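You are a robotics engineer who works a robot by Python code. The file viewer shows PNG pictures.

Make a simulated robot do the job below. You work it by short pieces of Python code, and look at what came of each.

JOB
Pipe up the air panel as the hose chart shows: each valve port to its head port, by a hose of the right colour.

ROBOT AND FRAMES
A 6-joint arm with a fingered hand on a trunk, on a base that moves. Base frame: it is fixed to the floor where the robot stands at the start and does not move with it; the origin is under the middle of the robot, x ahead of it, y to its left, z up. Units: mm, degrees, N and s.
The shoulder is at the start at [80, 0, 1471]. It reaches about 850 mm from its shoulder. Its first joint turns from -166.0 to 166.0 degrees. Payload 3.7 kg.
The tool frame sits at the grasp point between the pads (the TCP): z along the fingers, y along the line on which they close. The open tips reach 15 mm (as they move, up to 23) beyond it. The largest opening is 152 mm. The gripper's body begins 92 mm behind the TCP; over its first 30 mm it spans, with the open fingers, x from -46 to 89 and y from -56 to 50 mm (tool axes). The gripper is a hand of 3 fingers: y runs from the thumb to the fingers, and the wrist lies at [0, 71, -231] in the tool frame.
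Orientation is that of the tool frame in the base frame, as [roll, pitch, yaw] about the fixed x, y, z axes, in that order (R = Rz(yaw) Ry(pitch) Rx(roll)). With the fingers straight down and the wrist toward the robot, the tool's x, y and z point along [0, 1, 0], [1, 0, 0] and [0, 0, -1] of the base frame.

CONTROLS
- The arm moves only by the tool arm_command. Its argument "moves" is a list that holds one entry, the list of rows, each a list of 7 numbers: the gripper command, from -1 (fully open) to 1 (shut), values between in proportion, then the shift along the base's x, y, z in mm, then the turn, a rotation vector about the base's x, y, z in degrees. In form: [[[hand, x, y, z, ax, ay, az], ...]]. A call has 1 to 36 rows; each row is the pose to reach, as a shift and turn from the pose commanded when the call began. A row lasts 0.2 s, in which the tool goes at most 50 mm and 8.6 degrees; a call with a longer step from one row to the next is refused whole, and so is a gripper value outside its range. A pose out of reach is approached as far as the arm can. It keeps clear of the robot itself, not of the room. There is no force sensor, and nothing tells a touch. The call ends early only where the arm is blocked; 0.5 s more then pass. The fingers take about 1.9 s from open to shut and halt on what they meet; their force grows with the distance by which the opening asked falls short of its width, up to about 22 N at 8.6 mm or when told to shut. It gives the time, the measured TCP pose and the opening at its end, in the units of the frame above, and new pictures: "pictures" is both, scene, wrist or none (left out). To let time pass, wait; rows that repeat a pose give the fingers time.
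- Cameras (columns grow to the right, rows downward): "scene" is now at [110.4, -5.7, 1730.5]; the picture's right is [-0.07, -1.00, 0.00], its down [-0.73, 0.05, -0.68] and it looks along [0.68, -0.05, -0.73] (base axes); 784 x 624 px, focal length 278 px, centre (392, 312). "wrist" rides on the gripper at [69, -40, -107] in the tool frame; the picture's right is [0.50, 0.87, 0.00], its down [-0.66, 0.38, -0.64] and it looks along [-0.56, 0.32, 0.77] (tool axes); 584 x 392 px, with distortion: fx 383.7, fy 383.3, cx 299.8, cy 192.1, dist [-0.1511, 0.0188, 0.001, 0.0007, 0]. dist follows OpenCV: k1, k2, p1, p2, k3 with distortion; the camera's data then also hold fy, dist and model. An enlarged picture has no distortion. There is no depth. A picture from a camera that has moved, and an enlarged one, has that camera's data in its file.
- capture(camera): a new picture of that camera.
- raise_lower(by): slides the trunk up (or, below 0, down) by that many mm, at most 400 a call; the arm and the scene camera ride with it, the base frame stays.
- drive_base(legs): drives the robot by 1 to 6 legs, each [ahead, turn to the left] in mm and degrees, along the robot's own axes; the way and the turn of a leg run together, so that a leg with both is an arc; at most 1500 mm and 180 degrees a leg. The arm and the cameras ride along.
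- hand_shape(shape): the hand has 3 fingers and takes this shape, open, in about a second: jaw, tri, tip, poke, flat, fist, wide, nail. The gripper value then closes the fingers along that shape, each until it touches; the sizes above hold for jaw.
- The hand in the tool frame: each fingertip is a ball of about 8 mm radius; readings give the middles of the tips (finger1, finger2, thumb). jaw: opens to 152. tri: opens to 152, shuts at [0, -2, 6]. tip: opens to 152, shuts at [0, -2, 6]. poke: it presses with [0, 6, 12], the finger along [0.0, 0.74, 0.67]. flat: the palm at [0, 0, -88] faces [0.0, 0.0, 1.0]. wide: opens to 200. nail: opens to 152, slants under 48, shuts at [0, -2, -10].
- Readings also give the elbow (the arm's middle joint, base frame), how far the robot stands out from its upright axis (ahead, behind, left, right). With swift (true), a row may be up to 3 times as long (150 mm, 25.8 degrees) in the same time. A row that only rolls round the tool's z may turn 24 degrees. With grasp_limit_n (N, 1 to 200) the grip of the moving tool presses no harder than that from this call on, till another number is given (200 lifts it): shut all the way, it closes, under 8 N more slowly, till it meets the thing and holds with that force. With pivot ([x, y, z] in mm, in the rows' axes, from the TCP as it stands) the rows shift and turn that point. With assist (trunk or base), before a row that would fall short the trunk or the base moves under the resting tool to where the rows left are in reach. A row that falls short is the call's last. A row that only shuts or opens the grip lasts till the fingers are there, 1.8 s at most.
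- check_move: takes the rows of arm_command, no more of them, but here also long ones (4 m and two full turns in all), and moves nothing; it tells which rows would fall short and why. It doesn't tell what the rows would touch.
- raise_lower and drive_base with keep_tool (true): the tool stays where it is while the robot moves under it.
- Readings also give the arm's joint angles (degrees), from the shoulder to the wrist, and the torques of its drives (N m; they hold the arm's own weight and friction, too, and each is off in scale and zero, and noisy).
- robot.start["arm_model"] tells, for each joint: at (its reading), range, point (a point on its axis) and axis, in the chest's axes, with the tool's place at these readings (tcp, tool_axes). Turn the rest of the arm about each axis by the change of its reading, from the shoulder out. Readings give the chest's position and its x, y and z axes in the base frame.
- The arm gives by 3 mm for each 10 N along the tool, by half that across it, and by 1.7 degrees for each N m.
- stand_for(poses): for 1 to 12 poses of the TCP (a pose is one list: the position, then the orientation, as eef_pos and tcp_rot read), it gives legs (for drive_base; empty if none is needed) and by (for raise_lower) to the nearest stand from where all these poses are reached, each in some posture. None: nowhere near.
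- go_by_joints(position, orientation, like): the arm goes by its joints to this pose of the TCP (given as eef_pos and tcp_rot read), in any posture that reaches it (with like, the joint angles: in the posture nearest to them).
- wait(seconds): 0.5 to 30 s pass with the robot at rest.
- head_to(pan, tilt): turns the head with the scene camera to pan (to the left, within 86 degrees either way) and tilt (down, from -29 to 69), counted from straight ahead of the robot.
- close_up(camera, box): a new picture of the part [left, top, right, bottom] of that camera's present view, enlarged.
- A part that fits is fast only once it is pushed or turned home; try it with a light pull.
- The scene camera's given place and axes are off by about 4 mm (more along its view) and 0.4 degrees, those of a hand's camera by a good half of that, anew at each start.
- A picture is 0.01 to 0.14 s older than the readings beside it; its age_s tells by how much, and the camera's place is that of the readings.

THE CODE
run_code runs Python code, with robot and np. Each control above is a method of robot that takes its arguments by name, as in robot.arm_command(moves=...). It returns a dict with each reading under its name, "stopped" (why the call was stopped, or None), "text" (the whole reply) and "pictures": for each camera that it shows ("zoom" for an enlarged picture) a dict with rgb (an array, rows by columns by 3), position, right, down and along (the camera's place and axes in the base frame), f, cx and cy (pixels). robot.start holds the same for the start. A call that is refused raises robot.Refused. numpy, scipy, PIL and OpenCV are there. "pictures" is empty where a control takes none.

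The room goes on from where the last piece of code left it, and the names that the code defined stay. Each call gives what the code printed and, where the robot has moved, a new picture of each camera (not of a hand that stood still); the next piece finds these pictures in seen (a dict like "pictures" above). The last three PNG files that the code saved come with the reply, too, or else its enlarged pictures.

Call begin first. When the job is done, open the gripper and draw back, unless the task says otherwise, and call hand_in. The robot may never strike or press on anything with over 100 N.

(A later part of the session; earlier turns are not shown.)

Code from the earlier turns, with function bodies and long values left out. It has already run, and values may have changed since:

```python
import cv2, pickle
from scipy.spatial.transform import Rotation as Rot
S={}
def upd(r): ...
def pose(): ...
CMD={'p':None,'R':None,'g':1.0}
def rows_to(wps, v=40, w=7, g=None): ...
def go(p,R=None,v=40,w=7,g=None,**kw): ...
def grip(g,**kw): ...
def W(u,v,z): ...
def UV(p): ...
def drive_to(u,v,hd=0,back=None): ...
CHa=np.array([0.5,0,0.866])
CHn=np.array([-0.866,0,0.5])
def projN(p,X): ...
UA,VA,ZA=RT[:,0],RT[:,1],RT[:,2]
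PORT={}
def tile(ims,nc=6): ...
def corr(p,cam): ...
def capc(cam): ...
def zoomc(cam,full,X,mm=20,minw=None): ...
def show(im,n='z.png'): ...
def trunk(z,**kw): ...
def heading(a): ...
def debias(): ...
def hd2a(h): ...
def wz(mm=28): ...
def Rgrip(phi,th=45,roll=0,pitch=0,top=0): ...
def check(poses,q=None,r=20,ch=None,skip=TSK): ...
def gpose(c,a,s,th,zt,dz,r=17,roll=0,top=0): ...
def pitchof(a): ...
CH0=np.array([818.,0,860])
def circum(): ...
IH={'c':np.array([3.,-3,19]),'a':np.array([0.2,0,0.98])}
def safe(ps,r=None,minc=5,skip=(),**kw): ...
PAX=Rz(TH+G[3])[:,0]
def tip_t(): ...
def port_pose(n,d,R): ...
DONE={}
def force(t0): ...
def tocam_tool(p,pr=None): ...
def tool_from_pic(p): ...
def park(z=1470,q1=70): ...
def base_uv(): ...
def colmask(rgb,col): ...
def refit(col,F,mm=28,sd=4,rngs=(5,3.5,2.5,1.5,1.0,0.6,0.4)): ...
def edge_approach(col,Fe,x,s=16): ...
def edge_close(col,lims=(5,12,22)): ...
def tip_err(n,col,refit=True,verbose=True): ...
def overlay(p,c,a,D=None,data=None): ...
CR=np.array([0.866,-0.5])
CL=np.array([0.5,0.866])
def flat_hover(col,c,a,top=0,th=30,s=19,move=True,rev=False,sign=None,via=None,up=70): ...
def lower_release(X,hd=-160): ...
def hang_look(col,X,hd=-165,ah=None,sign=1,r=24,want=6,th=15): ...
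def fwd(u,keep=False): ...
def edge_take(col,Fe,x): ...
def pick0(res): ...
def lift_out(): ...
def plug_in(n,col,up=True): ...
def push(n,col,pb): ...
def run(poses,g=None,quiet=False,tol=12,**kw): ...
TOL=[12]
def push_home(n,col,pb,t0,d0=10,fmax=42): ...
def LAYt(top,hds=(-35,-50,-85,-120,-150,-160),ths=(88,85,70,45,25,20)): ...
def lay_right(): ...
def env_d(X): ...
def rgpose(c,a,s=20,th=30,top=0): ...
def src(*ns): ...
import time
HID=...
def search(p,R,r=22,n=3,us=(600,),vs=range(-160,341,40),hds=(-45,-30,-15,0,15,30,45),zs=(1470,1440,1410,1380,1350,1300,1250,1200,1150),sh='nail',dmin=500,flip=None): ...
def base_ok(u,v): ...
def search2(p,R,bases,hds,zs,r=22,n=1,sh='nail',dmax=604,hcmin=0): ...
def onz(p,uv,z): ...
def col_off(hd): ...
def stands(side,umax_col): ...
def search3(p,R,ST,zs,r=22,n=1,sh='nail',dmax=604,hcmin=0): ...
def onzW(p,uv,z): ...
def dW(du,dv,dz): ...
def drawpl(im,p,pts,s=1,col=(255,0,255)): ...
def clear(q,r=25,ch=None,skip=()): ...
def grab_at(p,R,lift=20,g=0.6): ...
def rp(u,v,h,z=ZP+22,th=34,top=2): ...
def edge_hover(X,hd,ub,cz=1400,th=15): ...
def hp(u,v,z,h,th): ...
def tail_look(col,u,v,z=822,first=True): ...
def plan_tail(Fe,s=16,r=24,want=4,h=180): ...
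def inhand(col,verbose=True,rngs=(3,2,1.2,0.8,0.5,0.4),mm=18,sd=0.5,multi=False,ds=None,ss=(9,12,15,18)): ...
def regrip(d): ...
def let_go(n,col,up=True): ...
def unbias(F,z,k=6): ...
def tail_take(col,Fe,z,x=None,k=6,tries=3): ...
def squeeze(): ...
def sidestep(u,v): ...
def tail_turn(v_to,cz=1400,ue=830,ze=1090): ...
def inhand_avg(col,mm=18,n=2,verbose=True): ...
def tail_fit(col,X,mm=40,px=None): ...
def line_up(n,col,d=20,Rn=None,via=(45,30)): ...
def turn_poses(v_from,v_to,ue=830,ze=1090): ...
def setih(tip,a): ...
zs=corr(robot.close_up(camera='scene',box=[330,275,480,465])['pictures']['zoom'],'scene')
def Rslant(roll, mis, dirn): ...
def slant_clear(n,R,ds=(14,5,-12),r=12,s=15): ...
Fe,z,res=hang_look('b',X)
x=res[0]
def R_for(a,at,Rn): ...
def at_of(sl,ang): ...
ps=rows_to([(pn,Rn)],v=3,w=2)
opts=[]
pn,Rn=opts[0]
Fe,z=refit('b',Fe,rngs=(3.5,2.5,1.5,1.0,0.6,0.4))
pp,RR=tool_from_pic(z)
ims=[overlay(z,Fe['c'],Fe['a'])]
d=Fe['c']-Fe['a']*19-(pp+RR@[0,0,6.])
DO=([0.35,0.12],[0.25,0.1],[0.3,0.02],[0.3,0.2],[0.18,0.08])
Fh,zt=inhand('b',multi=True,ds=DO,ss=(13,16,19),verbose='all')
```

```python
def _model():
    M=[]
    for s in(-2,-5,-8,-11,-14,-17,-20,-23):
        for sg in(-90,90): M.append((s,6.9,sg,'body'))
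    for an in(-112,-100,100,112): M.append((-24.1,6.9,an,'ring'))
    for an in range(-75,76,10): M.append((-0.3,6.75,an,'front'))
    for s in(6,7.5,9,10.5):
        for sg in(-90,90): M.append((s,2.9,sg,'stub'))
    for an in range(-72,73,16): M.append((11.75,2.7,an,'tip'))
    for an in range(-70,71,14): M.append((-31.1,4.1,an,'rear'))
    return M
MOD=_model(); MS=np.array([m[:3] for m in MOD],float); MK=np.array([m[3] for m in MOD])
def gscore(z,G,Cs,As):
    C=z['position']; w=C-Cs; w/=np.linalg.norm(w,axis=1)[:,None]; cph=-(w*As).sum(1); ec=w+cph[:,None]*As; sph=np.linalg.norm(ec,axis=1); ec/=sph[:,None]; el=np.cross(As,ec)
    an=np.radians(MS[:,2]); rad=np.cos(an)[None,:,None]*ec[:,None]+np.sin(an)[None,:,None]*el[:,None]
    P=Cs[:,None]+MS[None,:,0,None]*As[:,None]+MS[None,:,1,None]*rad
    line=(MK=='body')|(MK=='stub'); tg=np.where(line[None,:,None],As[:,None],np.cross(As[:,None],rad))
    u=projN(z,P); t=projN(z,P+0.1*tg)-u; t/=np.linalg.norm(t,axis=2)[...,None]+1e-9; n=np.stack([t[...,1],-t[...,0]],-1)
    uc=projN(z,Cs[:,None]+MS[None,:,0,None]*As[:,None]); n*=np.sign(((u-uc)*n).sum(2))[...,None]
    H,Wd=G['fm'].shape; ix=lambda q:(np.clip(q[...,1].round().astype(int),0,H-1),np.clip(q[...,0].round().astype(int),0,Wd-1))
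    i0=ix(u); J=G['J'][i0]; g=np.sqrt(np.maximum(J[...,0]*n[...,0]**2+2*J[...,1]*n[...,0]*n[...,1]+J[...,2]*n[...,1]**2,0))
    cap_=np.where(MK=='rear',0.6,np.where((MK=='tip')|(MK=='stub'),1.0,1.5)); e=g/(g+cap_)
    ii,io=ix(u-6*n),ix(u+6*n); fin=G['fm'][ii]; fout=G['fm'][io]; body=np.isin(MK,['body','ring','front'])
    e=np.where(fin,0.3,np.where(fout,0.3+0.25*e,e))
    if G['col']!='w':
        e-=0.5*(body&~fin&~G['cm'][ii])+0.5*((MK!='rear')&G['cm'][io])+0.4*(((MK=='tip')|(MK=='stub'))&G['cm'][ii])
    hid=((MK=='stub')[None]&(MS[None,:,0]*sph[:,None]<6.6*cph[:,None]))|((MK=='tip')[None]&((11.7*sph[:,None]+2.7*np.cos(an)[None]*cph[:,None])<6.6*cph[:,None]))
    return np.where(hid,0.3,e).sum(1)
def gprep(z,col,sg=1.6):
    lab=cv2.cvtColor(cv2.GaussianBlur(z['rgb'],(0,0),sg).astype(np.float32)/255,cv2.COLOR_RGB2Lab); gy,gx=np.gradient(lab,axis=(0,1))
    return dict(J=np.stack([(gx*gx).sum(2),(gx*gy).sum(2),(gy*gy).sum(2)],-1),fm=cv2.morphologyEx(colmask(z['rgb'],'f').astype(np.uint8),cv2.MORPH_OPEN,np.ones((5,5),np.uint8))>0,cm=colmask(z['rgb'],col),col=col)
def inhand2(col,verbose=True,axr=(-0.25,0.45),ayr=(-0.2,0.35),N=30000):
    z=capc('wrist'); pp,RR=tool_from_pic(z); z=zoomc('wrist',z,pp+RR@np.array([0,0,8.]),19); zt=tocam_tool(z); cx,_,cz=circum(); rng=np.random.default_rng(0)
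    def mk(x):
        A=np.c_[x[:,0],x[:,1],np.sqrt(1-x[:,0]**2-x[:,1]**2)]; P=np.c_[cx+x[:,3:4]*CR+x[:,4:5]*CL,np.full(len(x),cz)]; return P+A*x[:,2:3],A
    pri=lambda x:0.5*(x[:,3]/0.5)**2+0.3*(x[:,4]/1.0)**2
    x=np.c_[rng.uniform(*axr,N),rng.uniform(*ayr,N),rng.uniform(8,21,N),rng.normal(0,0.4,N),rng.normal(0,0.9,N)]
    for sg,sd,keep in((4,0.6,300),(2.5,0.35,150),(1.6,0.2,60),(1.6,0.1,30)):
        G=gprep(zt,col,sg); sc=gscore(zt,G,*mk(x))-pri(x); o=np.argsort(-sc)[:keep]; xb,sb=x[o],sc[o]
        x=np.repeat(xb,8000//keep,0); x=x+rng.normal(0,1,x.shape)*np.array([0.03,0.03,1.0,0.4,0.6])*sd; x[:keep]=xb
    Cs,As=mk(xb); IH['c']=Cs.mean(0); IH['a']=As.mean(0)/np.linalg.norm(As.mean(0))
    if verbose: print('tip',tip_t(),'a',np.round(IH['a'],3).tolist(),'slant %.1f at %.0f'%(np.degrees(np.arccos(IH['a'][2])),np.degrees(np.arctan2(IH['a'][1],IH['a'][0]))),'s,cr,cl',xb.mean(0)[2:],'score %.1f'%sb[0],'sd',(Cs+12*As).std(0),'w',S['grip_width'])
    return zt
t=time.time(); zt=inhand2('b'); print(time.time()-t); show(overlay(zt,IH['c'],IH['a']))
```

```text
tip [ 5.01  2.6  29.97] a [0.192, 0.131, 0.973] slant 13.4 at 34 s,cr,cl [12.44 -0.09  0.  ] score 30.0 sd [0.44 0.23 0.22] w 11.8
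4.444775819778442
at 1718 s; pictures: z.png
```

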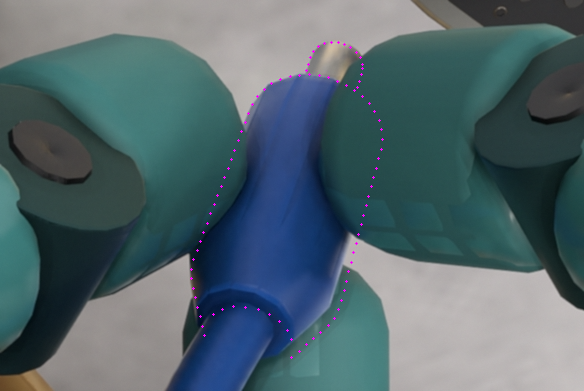

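```python
im=regrip([3.3,-1.6,-5.6]); zt=inhand2('b'); show(tile([im,overlay(zt,IH['c'],IH['a'])],2))
```

```text
[[11.2, 6.8, 5.9], [-10.4, 6.9, 5.7], [-0.2, -14.2, 6.2]] 10.4 (array([ 0.36, -0.91]), np.float64(13.300045505158637), np.float64(5.933333333333334))
tip [ 6.2   4.2  34.17] a [0.208, 0.187, 0.96] slant 16.2 at 42 s,cr,cl [17.41 -0.05 -0.48] score 32.0 sd [0.38 0.34 0.44] w 10.4
at 1724 s; pictures: scene, wrist, z.png
```

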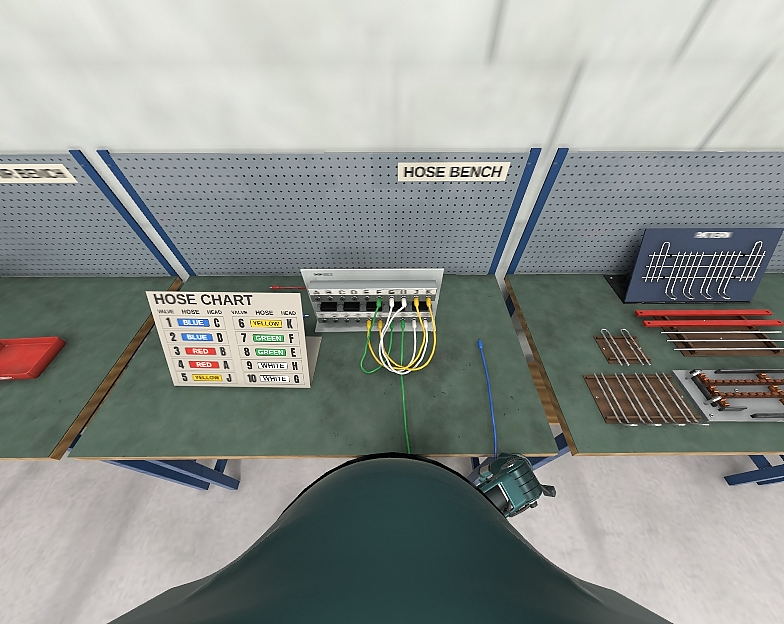

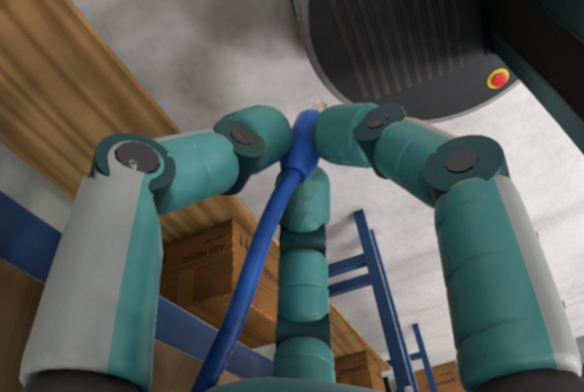

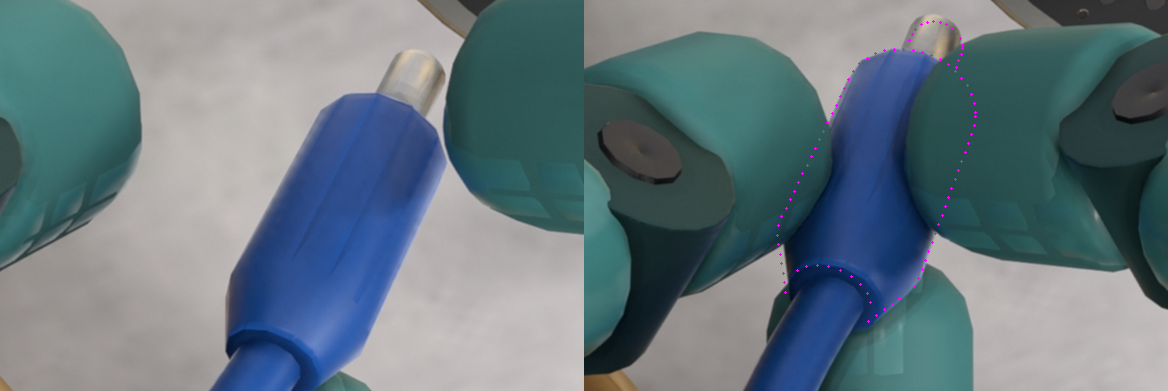

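```python
lift_out(); print(S['grip_width'])
drive_to(-10,10,0,back=False); upd(robot.wait(seconds=2))
zt=inhand2('b'); show(overlay(zt,IH['c'],IH['a']))
```

```text
base uv [ 283.7  -108.77] hd -0.7 stop None chest z 1466.2 out [274.0, 268.0, 304.0, 395.0]
base uv [   6.75 -104.91] hd -0.7 stop None chest z 1466.3 out [575.0, 268.0, 304.0, 304.0]
10.2
[[0, 98.99287491275123], [116.11942272614459, 0], [0, -98.29287491275124]]
base uv [-13.16   5.21] hd 1.2 stop None chest z 1464.9 out [575.0, 268.0, 304.0, 304.0]
tip [ 5.28  1.91 34.68] a [0.165, 0.08, 0.983] slant 10.6 at 26 s,cr,cl [17.28 -0.04  0.46] score 33.6 sd [0.1  0.12 0.21] w 10.7
at 1755 s; pictures: scene, wrist, z.png
```

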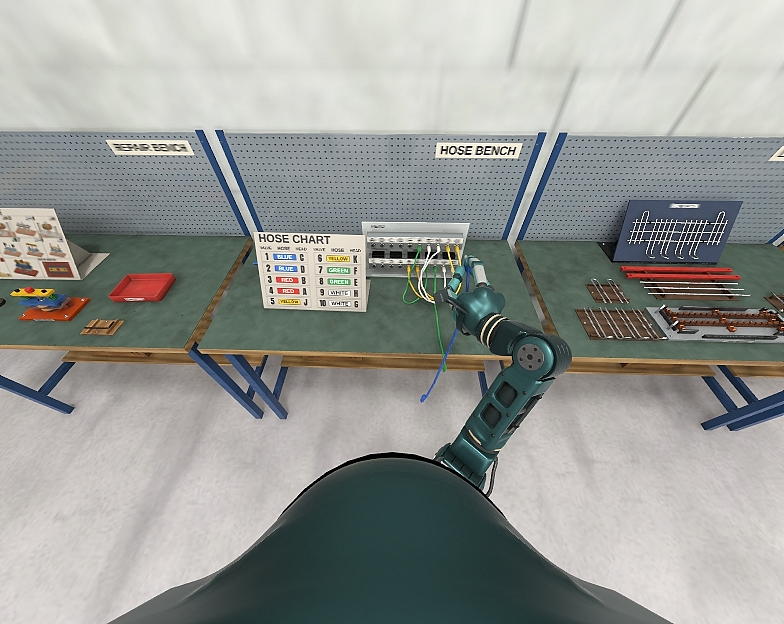

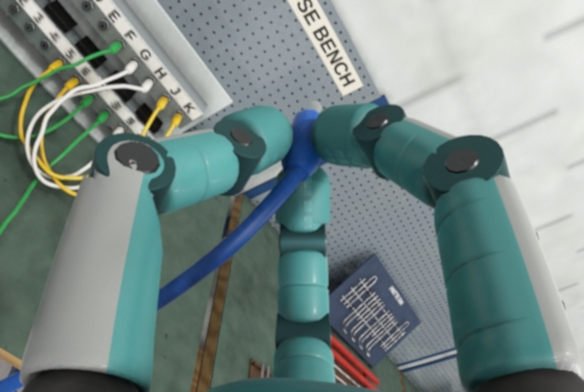

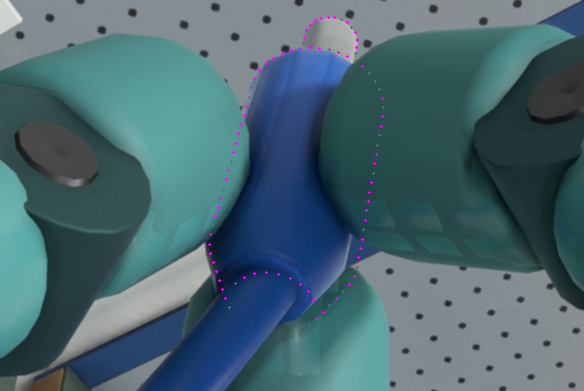

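```python
o=[]
for ro in range(30,91,5):
    for mis in range(14,23):
        for di in range(50,96,5):
            R=Rslant(ro,mis,di); c=slant_clear('b1',R,ds=(6,-3,-12),s=17)
            if c[0]>=4: o.append((round(float(np.degrees(np.arccos((R@IH['a'])@PAX))),1),ro,mis,di,c))
o.sort(); 
for x in o[:8]: print(x)
f=capc('scene'); zc=corr(robot.close_up(camera='scene',box=[320,222,420,318])['pictures']['zoom'],'scene'); im=zc['rgb'].copy()
drawpl(im,zc,[tuple(CH0+[0,128,0]),tuple(CH0+305*CHa+[0,128,0])] if False else [(818,128,859),(970,128,1125)]); drawpl(im,zc,[(818,128,861),(1022,128,861)],1,(0,255,255)); show(im); print(CH0,CHa,CHn)
```

```text
(8.7, 60, 19, 65, (5.6, 'body', 'chart', 6))
(8.8, 55, 18, 70, (4.3, 'wrist', 'table', 6))
(9.1, 55, 19, 65, (4.7, 'body', 'chart', 6))
(9.4, 50, 18, 70, (4.0, 'body', 'chart', 6))
(9.4, 65, 20, 60, (5.1, 'body', 'chart', 6))
(9.5, 60, 20, 60, (5.4, 'body', 'chart', 6))
(9.5, 70, 20, 60, (4.2, 'wrist', 'table', 6))
(9.7, 50, 19, 65, (4.0, 'body', 'chart', 6))
[818.   0. 860.] [0.5  0.   0.87] [-0.87  0.    0.5 ]
at 1759 s; pictures: z.png
```

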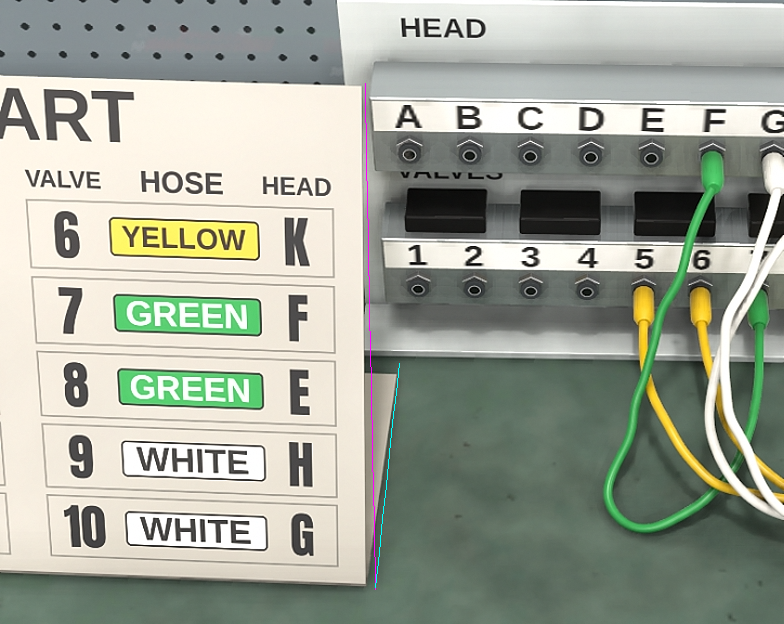

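```python
ZC1=zc
drive_to(-20,105,0,back=False); upd(robot.wait(seconds=1))
trunk(1390); (u,v),h=base_uv()
safe(rows_to([(W(u+560,140-(200-u)*np.tan(np.radians(h)),1020),Rgrip(0,88))],v=25,w=6),quiet=True); upd(robot.wait(seconds=2))
fwd(200); print(UV(pose()[0]))
Rh=Rslant(55,17,68)
safe(rows_to([(W(775,70,1000),Rslant(30,8,68))],v=12,w=4),quiet=True)
fwd(330); print(UV(pose()[0]))
wps=[(W(935,70,965),Rh)]; print(check(rows_to(wps,v=10,w=4),r=13))
```

```text
[[0, 92.72302380341654], [100.023812814423, 0], [0, -93.92302380341656]]
base uv [-23.47 111.8 ] hd 1.9 stop None chest z 1464.8 out [575.0, 268.0, 304.0, 304.0]
base uv [202.63 116.9 ] hd 1.6 stop None chest z 1392.3 out [575.0, 268.0, 304.0, 304.0]
[ 758.76  136.31 1021.6 ]
base uv [332.97 121.3 ] hd 1.4 stop None chest z 1392.1 out [590.0, 268.0, 304.0, 304.0]
[ 902.35   71.87 1000.3 ]
{'q': [31, 16, 56, 103, -85, 5], 'margin': 29.8, 'err': 0.0, 'clear': (16.6, 'mid', 'chart'), 'jump': 5.5}
at 1785 s; pictures: scene, wrist
```

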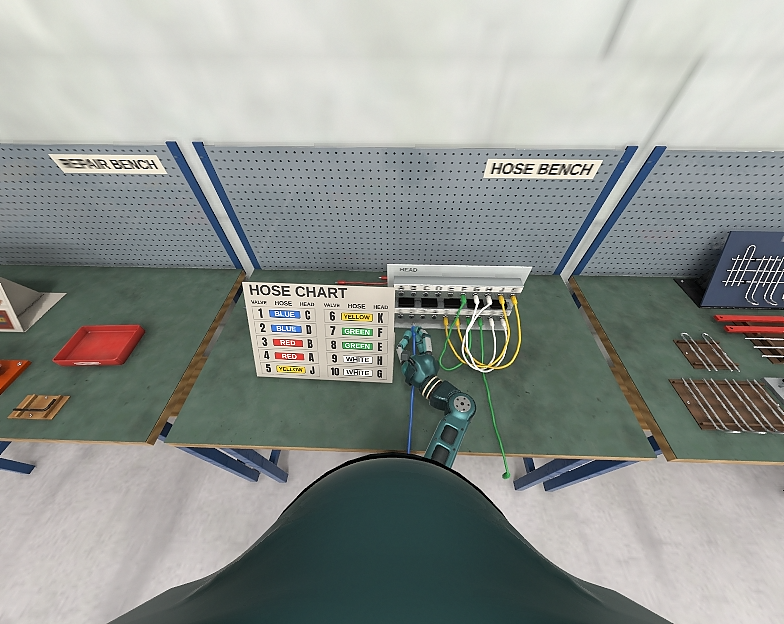

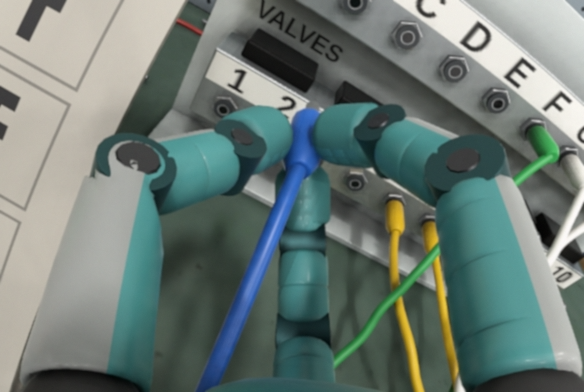

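```python
safe(rows_to([(W(940,70,960),Rh)],v=10,w=4),r=13,minc=4,quiet=True)
zt=inhand2('b'); a=Rh@IH['a']; print('plug heading %.1f pitch %.1f'%(heading(a),pitchof(a)))
pe=port_pose('b1',15,Rh); wps=[(pe+dW(-12,-18,8),Rh),(pe,Rh)]; print(check(rows_to(wps,v=6),r=13))
safe(rows_to(wps,v=6),r=13,minc=1,quiet=True); debias()
zt=inhand2('b'); e,_,ks=tip_err('b1','b',refit=False); show(overlay(zt,IH['c'],IH['a']))
f=capc('scene'); zs=corr(robot.close_up(camera='scene',box=[350,300,490,430])['pictures']['zoom'],'scene'); show(zs['rgb'],'arm.png')
```

```text
tip [ 4.33  1.67 35.87] a [0.152, 0.062, 0.986] slant 9.5 at 22 s,cr,cl [18.42 -0.11 -0.72] score 34.4 sd [0.14 0.12 0.26] w 11.0
plug heading 8.8 pitch 0.1
{'q': [23, 30, 21, 110, -84, -17], 'margin': 13.8, 'err': 33.0, 'clear': (0.1, 'base', 'chart'), 'jump': 9.6}
Traceback (most recent call last):
  File "code224", line 4, in <module>
    safe(rows_to(wps,v=6),r=13,minc=1,quiet=True); debias()
    ~~~~^^^^^^^^^^^^^^^^^^^^^^^^^^^^^^^^^^^^^^^^^
  File "code61", line 4, in safe
    if ck['err']>1 or ck['clear'][0]<minc or ck['jump']>25: raise RuntimeError(str(ck))
                                                            ^^^^^^^^^^^^^^^^^^^^^^^^^^^
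RuntimeError: {'q': [23, 30, 21, 110, -84, -17], 'margin': 13.8, 'err': 33.0, 'clear': (0.1, 'base', 'chart'), 'jump': 9.6}
at 1788 s; pictures: scene, wrist, 2531_zoom.png
```

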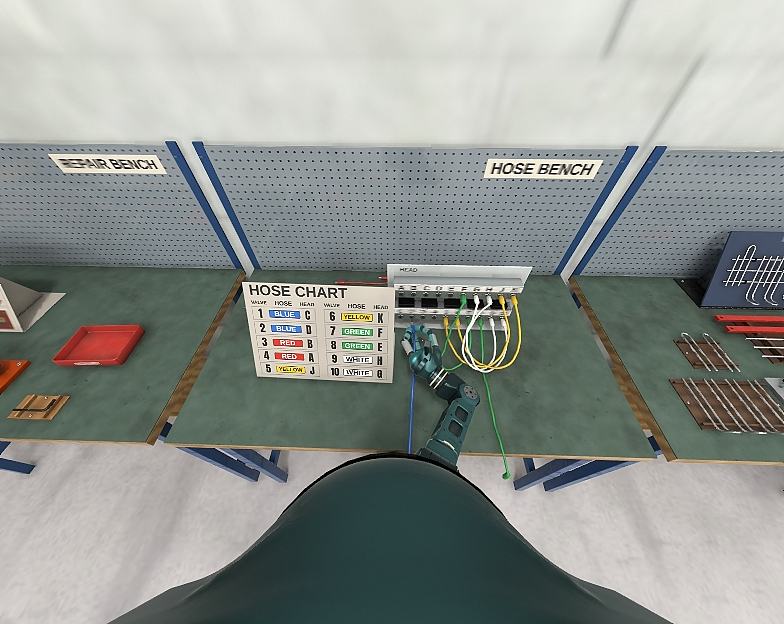

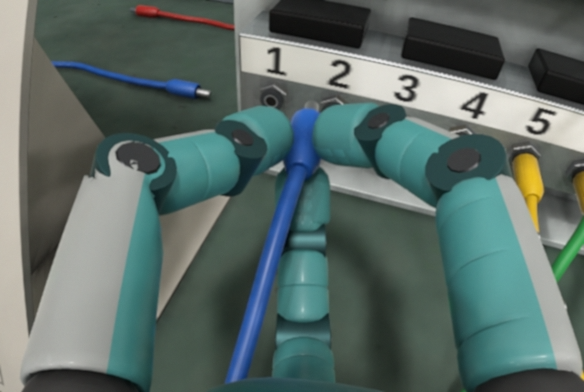

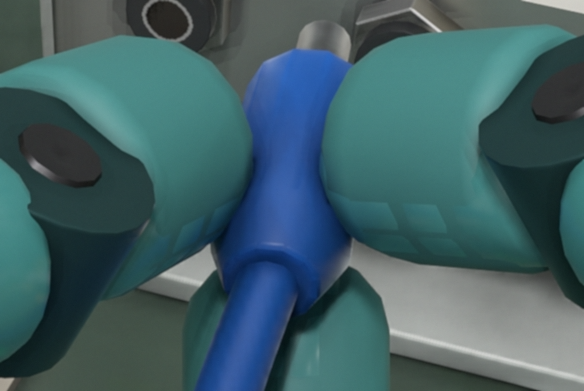

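```python
trunk(1335,keep_tool=True); fwd(385,keep=True)
pe=port_pose('b1',12,Rh); wps=[(pe+dW(-14,-20,8),Rh),(pe+dW(0,-3,0),Rh)]; print(check(rows_to(wps,v=6),r=13), check(rows_to([(port_pose('b1',-22,Rh),Rh)],v=6),r=13)['q'])
safe(rows_to(wps,v=6),r=13,minc=1,quiet=True); debias()
zt=inhand2('b'); e,_,ks=tip_err('b1','b',refit=False); show(overlay(zt,IH['c'],IH['a']))
f=capc('scene'); zs=corr(robot.close_up(camera='scene',box=[350,300,490,430])['pictures']['zoom'],'scene'); show(zs['rgb'],'arm.png')
```

```text
base uv [382.38 124.67] hd 1.4 stop None chest z 1336.0 out [578.0, 268.0, 304.0, 304.0]
{'q': [26, 11, 67, 104, -80, 9], 'margin': 29.9, 'err': 0.0, 'clear': (5.3, 'wrist', 'table'), 'jump': 1.7} [24, 17, 57, 105, -78, 6]
tip [ 2.75  0.3  36.78] a [0.095, 0.01, 0.995] slant 5.5 at 6 s,cr,cl [19.32 -0.01 -0.21] score 35.0 sd [0.16 0.12 0.29] w 10.0
rings ['b1', 'b3', 'b4'] tip - port [-11.55  -0.19  -1.74] heading 12.6 pitch -1.5
at 1796 s; pictures: scene, wrist, z.png, arm.png
```

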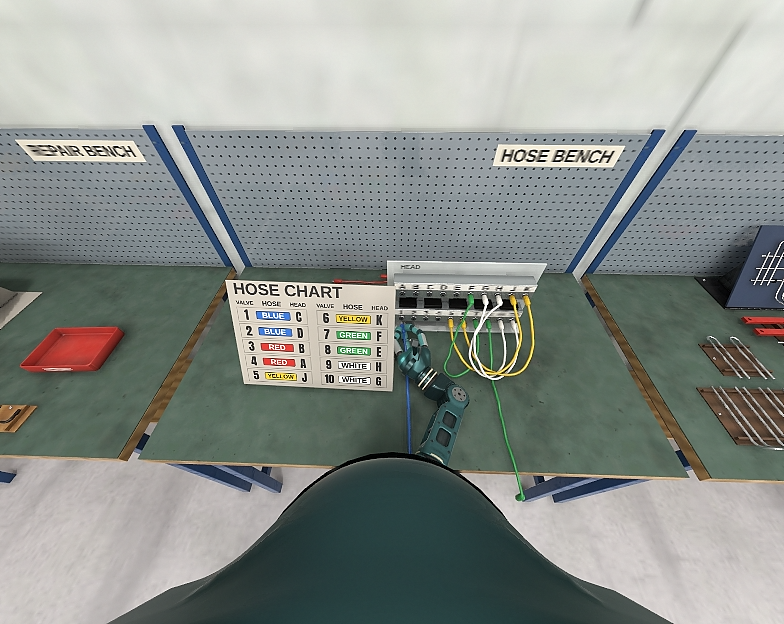

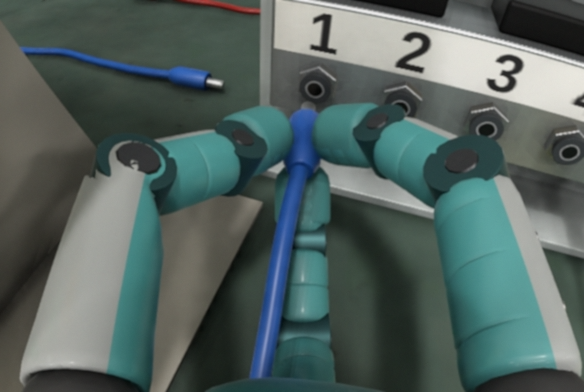

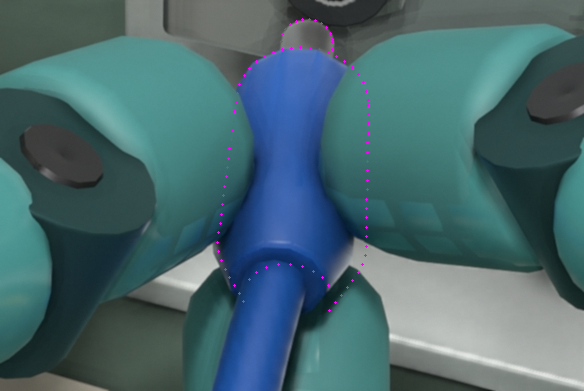

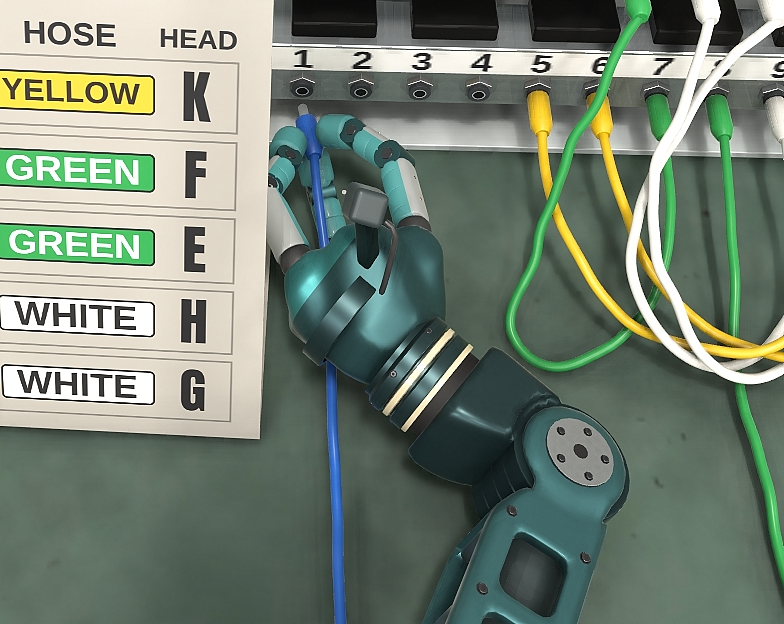

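```python
im=zs['rgb'].copy(); pp,RR=pose()
for zz in(-90,-100,-110,-120,-130,-141):
    for rr,col in((49,(255,0,255)),(40,(255,255,0)),(32,(0,255,255))):
        for an in range(0,360,6):
            x,y=projN(zs,[pp+RR@[rr*np.cos(np.radians(an)),rr*np.sin(np.radians(an)),zz]])[0]
            if (rr==49 and zz in(-100,)) or (rr==40 and zz==-125) or (rr==40 and zz==-130) or (rr==32 and zz==-141): cv2.circle(im,(int(x),int(y)),1,col,-1)
for t in np.linspace(0,305,30):
    x,y=projN(zs,[W(*(CH0+t*CHa+[0,132,0]))])[0]; cv2.circle(im,(int(x),int(y)),1,(255,0,0),-1)
show(cv2.resize(im[60:500,180:620],None,fx=1.8,fy=1.8))
```

```text
at 1796 s; pictures: z.png
```

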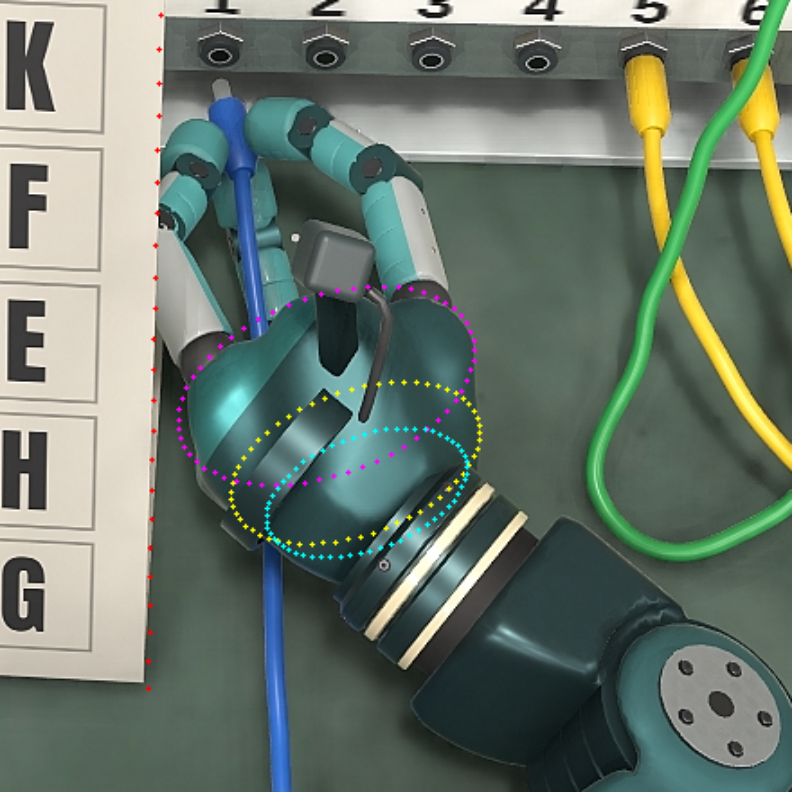

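```python
e,_,ks=tip_err('b1','b',refit=False); lat=e-PAX*(e@PAX)
go(CMD['p']-lat+PAX*3,CMD['R'],v=3,quiet=True)
zt=inhand2('b'); e,_,ks=tip_err('b1','b',refit=False); lat=e-PAX*(e@PAX)
pb=CMD['p']-e; R=CMD['R']
go(pb-PAX*4,R,v=3,quiet=True); t0=np.array(S['joint torques']); ims=[wz(22)['rgb']]
for d in(0,2,4):
    go(pb+PAX*d,R,v=1.5,quiet=True); F=force(t0); print(d,F)
    if F[0]<-6: break
e,_,ks=tip_err('b1','b',refit=False); ims.append(wz(22)['rgb']); show(tile(ims,2))
```

```text
rings ['b1', 'b3', 'b4'] tip - port [-11.55  -0.19  -1.74] heading 12.6 pitch -1.5
tip [ 3.13  0.48 36.59] a [0.11, 0.024, 0.994] slant 6.4 at 12 s,cr,cl [19.16 -0.09 -0.75] score 35.2 sd [0.17 0.09 0.27] w 9.9
rings ['b1', 'b4'] tip - port [-8.35 -0.58  0.65] heading 11.5 pitch -1.1
0 [-0.73  0.28  0.2 ]
2 [-3.63 -0.12  0.22]
4 [-6.57 -0.58  0.32]
rings [] tip - port [ 2.78 -0.72 -0.2 ] heading 11.7 pitch -1.1
at 1801 s; pictures: scene, wrist, z.png
```

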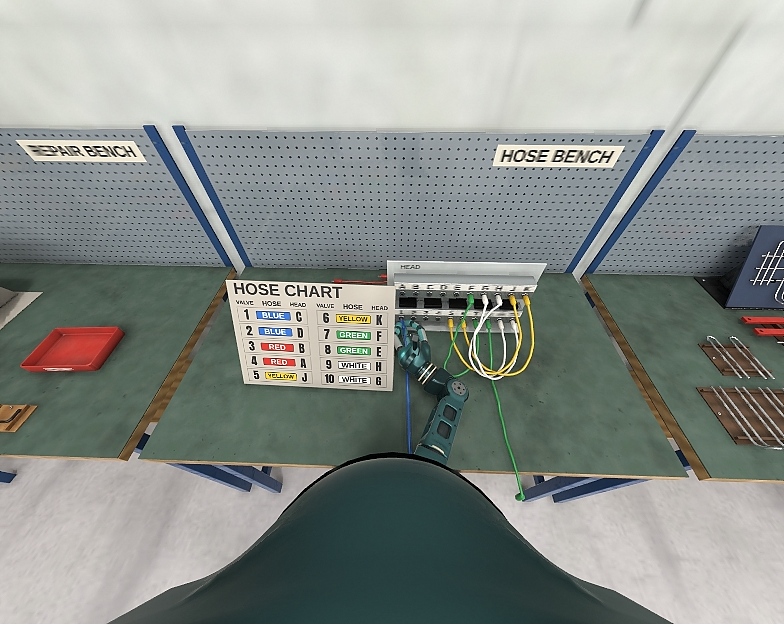

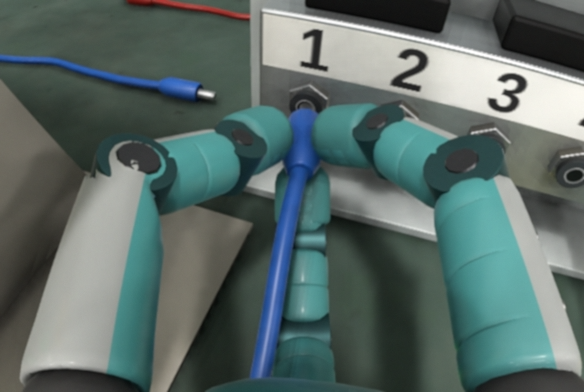

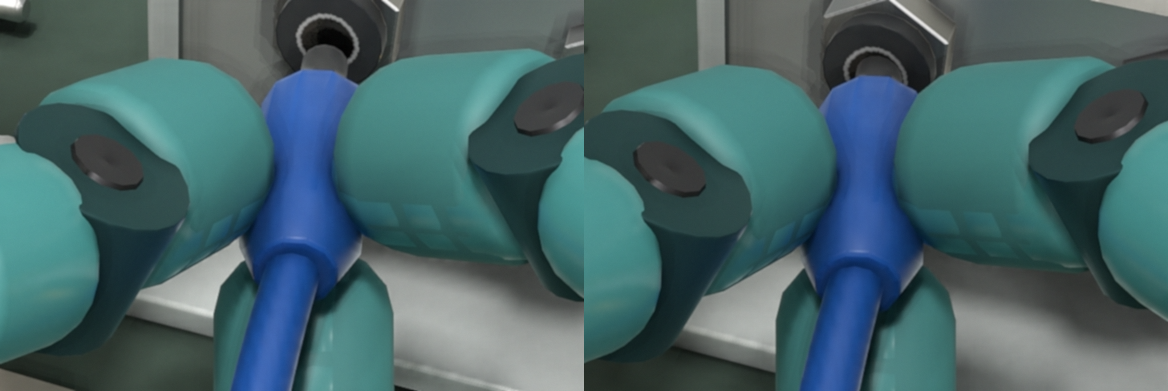

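```python
a=R@IH['a']; sh=(a-PAX*(a@PAX))*31; print(UV(sh)); ims=[]
for k in(1,2,3):
    go(pb+PAX*(4+0.5*k)+sh*k/3,R,v=1.2,quiet=True); print(k,force(t0),S['grip_width'])
upd(robot.wait(seconds=1)); ims.append(wz(22)['rgb'])
pb2=pb+sh-PAX*0.6
for d in(7.5,9):
    go(pb2+PAX*d,R,v=1.5,quiet=True); F=force(t0); print(d,F)
    if F[0]<-11: break
zt=inhand2('b'); a=R@IH['a']; print('plug heading %.1f pitch %.1f'%(heading(a),pitchof(a))); ims.append(overlay(zt,IH['c'],IH['a'])); show(tile(ims,2))
f=capc('scene'); zs=corr(robot.close_up(camera='scene',box=[360,300,490,404])['pictures']['zoom'],'scene'); show(zs['rgb'],'arm.png')
```

```text
[ 0.01  6.36 -0.62]
1 [-4.84 -2.12  0.65] 10.5
2 [-6.56 -2.48  0.62] 10.6
3 [-6.88 -2.77  1.39] 11.1
7.5 [-6.95 -1.96  1.  ]
9 [-9.02 -2.53  1.35]
tip [ 6.09  4.56 34.11] a [0.199, 0.142, 0.97] slant 14.1 at 35 s,cr,cl [17.52 -0.01 -0.1 ] score 30.8 sd [1.32 0.46 1.14] w 10.8
plug heading 3.3 pitch 0.7
at 1806 s; pictures: scene, wrist, z.png, arm.png
```

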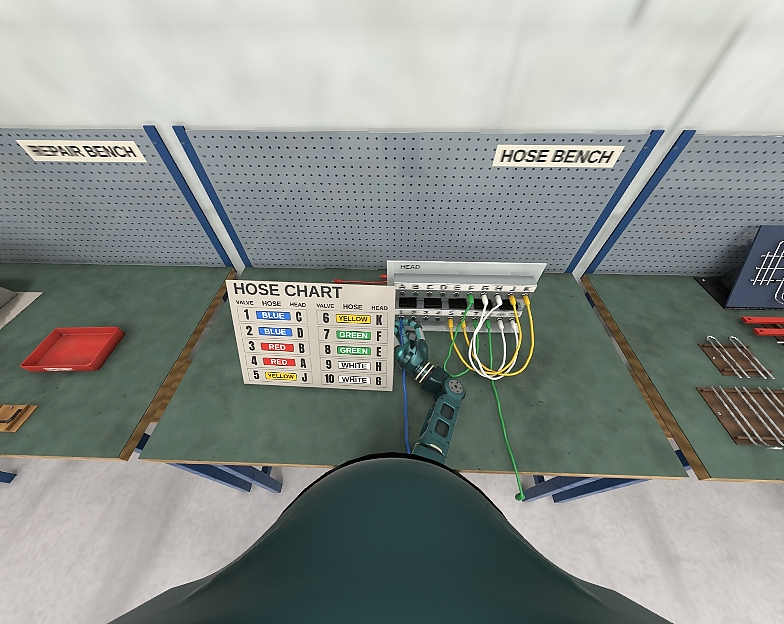

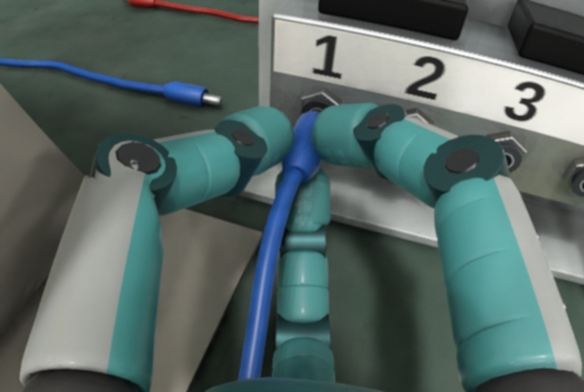

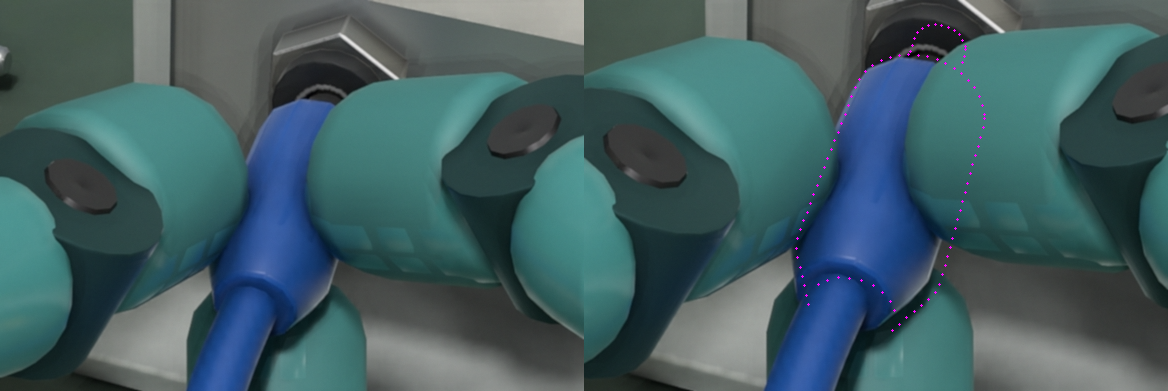

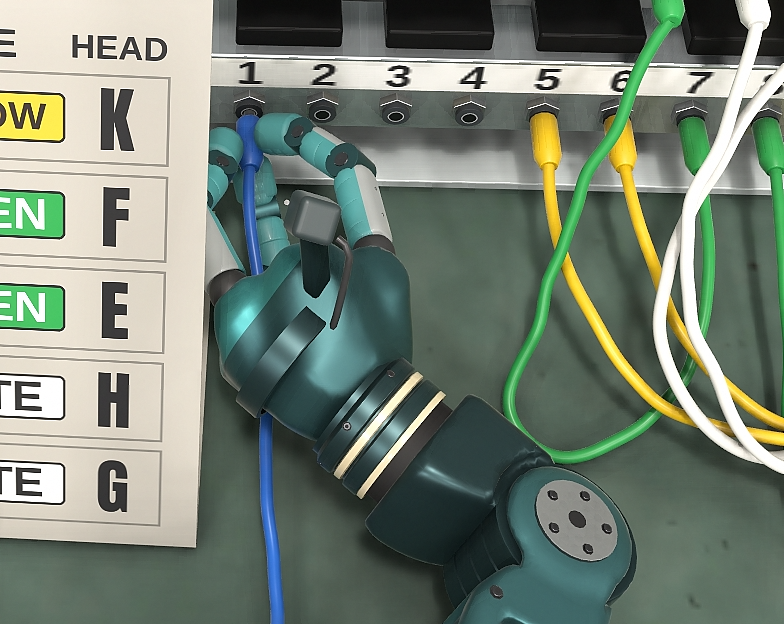

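```python
grip(1.0,grasp_limit_n=15,quiet=True); upd(robot.wait(seconds=0.5)); print(S['grip_width'],force(t0))
pb3=pb2+VA*0.8; TOL[0]=30; log=[]; ims=[]
def depth_kin(n):
    pp,RR=pose(); return float((pp+RR@tip_t()-PORT[n])@PAX)
for d in np.arange(11,31,2.5):
    go(pb3+PAX*d,R,v=2,quiet=True); F=force(t0); dep=depth_kin('b1'); log.append((float(d),round(float(F[0])),round(float(F[1])),round(dep,1)))
    if F[0]<-29 or (dep>12.5 and F[0]<-18): break
print(log); ims.append(wz(22)['rgb'])
f=capc('scene'); zs=zoomc('scene',f,PORT['b1'],40); ims.append(cv2.resize(zs['rgb'][100:500,100:700],(584,392))); show(tile(ims,2))
```

```text
10.6 [-6.07 -2.52  0.63]
[(11.0, -8, -2, 4.3), (13.5, -11, -3, 5.5), (16.0, -14, -3, 9.0), (18.5, -14, -3, 10.9), (21.0, -19, -2, 11.2), (23.5, -22, -2, 12.3), (26.0, -26, -3, 12.9)]
at 1813 s; pictures: scene, wrist, z.png
```

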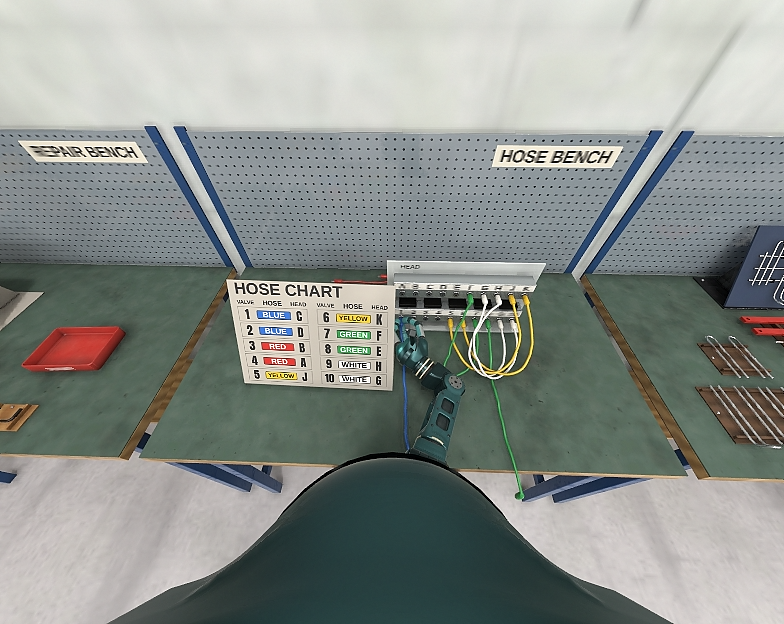

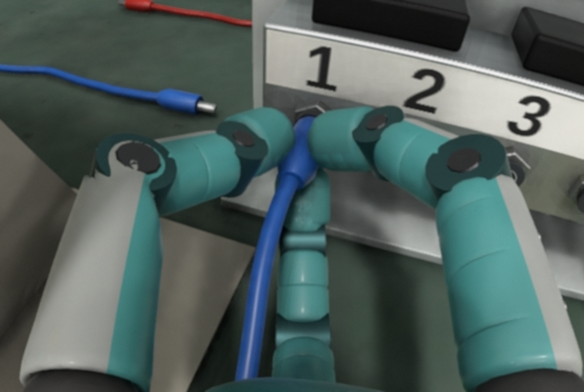

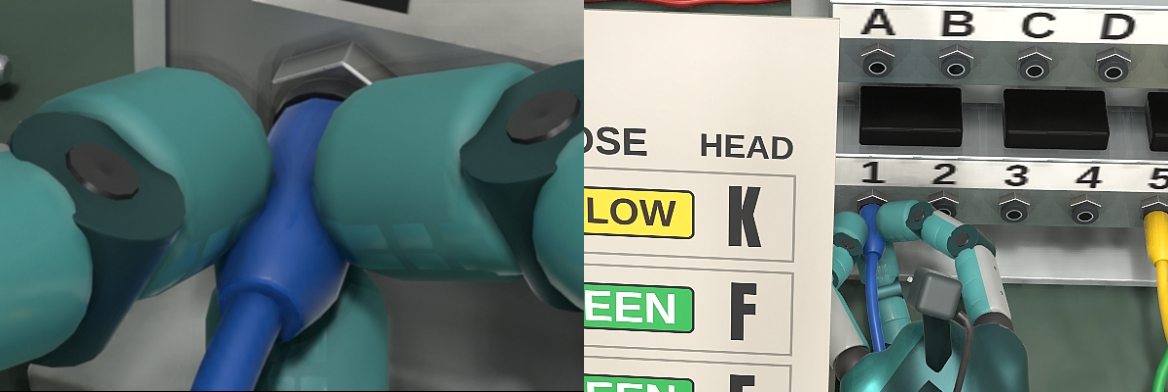

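```python
go(pb3+PAX*14,R,v=4,quiet=True); print(force(t0),depth_kin('b1')); go(pb3+PAX*9,R,v=3,quiet=True); print('pull',force(t0),depth_kin('b1')); im1=wz(22)['rgb']
go(pb3+PAX*14,R,v=3,quiet=True); print(force(t0)); TOL[0]=12
p1=CMD['p'].copy()
wps=[(p1+dW(-12,-4,1),R),(p1+dW(-25,-11,4),R),(p1+dW(-45,-26,14),R),(p1+dW(-75,-45,45),R),(p1+dW(-90,-55,110),R)]
for i in range(1,6): print(check(rows_to(wps[:i],v=5),r=21)['clear'])
show(im1)
```

```text
[-2.11  0.78  0.82] 12.794547968646894
pull [ 2.81 -0.67  1.53] 10.533736565139295
[ 1.03 -1.51  1.7 ]
(3.6, 'j2', 'table')
(3.6, 'j2', 'table')
(3.6, 'j2', 'table')
(3.6, 'j2', 'table')
(3.6, 'j2', 'table')
at 1815 s; pictures: scene, wrist, z.png
```

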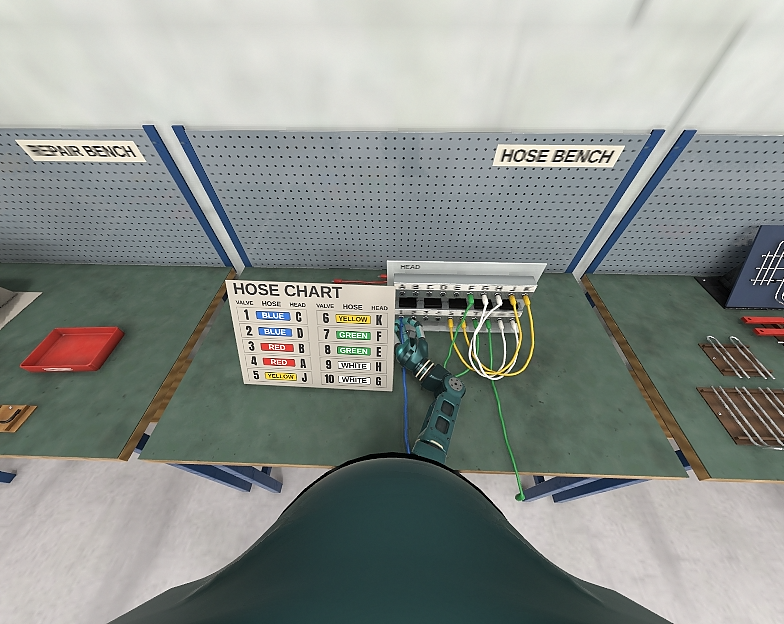

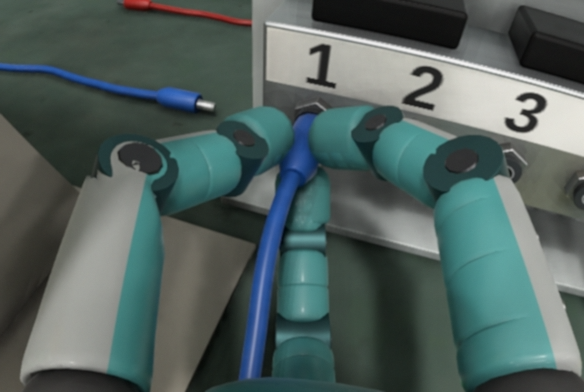

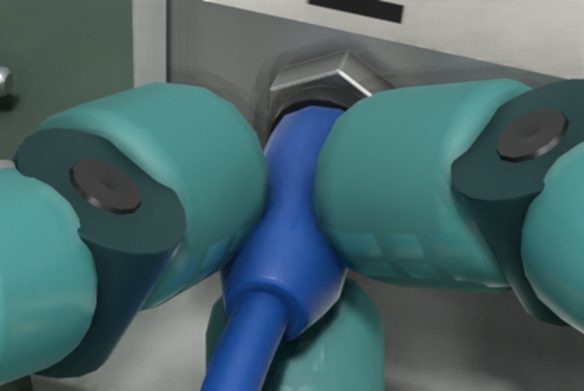

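```python
go(pb3+PAX*5.5,R,v=3,quiet=True); print('pull',force(t0),depth_kin('b1')); im1=wz(22)['rgb']
go(pb3+PAX*13.5,R,v=3,quiet=True); DONE['b1']='b'
grip(0.65,quiet=True)
run(rows_to(wps[:2],v=5),quiet=True); z=zoomc('wrist',capc('wrist'),PORT['b1']-PAX*12,30)
run(rows_to(wps[2:],v=8),quiet=True); debias()
show(tile([im1,overlay(z,PORT['b1'],PAX)],2))
```

```text
pull [11.21 -1.18  2.38] 9.385731539493928
at 1824 s; pictures: scene, wrist, z.png
```

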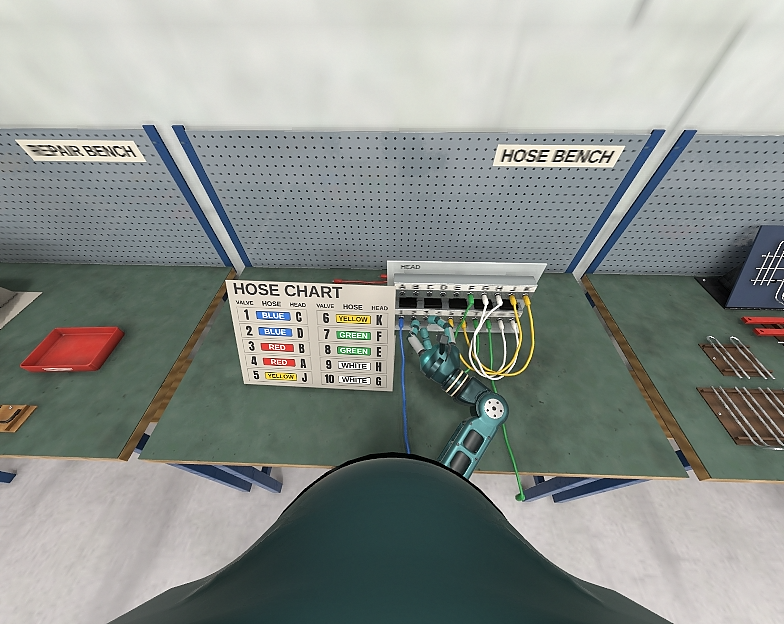

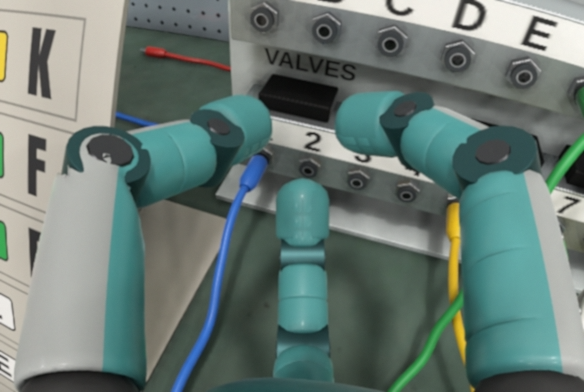

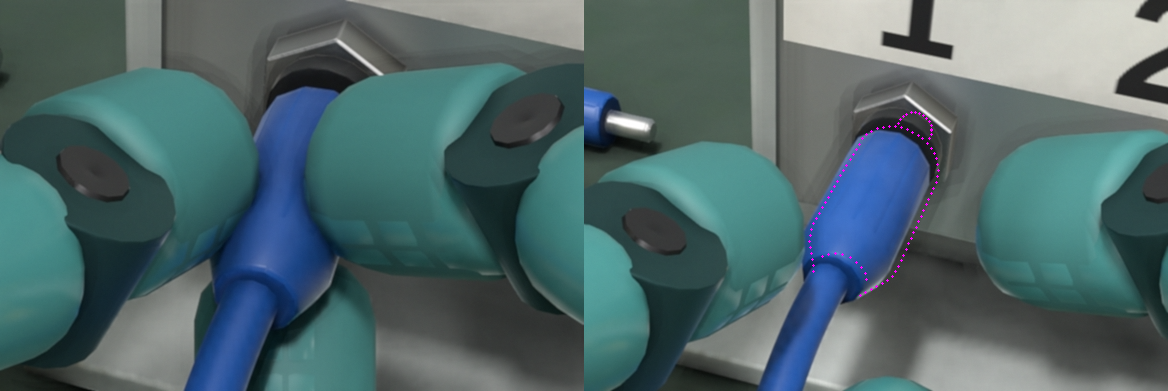

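```python
safe(rows_to([(CMD['p']+dW(-40,0,130),CMD['R'])],v=20),r=22,quiet=True); park(1478,0)
c,a=HID['b2L']; X=c-a*11
ST=[(600,375,0),(600,375,15),(598,376,30),(570,383,45),(500,400,30),(520,400,45)]
for h in(-90,-80,-70):
    for top in(0,1,2):
        p,R=gpose(X,hd2a(h),0,30,-10,3,top=top)
        for o in search3(p,R,ST,(1470,1420,1370,1320,1270,1220,1170),n=2): print(h,top,o)
```

```text
-90 0 (31.0, (600, 375, 15, 1370), [-29, 41, 44, -30, -67, -168], (18.6, 'j2', 'table'), 586)
-90 0 (30.3, (520, 400, 45, 1170), [13, 55, 60, -23, -88, 168], (18.6, 'j2', 'table'), 559)
-80 0 (34.6, (500, 400, 30, 1220), [-3, 52, 55, -19, -78, 163], (18.6, 'j2', 'table'), 568)
-80 0 (34.6, (500, 400, 30, 1170), [-3, 55, 61, -18, -86, 160], (18.6, 'j2', 'table'), 558)
-70 0 (34.6, (570, 383, 45, 1370), [9, 35, 56, -17, -61, 161], (18.6, 'j2', 'table'), 567)
-70 0 (34.6, (570, 383, 45, 1320), [9, 35, 67, -16, -71, 158], (18.6, 'j2', 'table'), 543)
at 1835 s; pictures: scene, wrist
```

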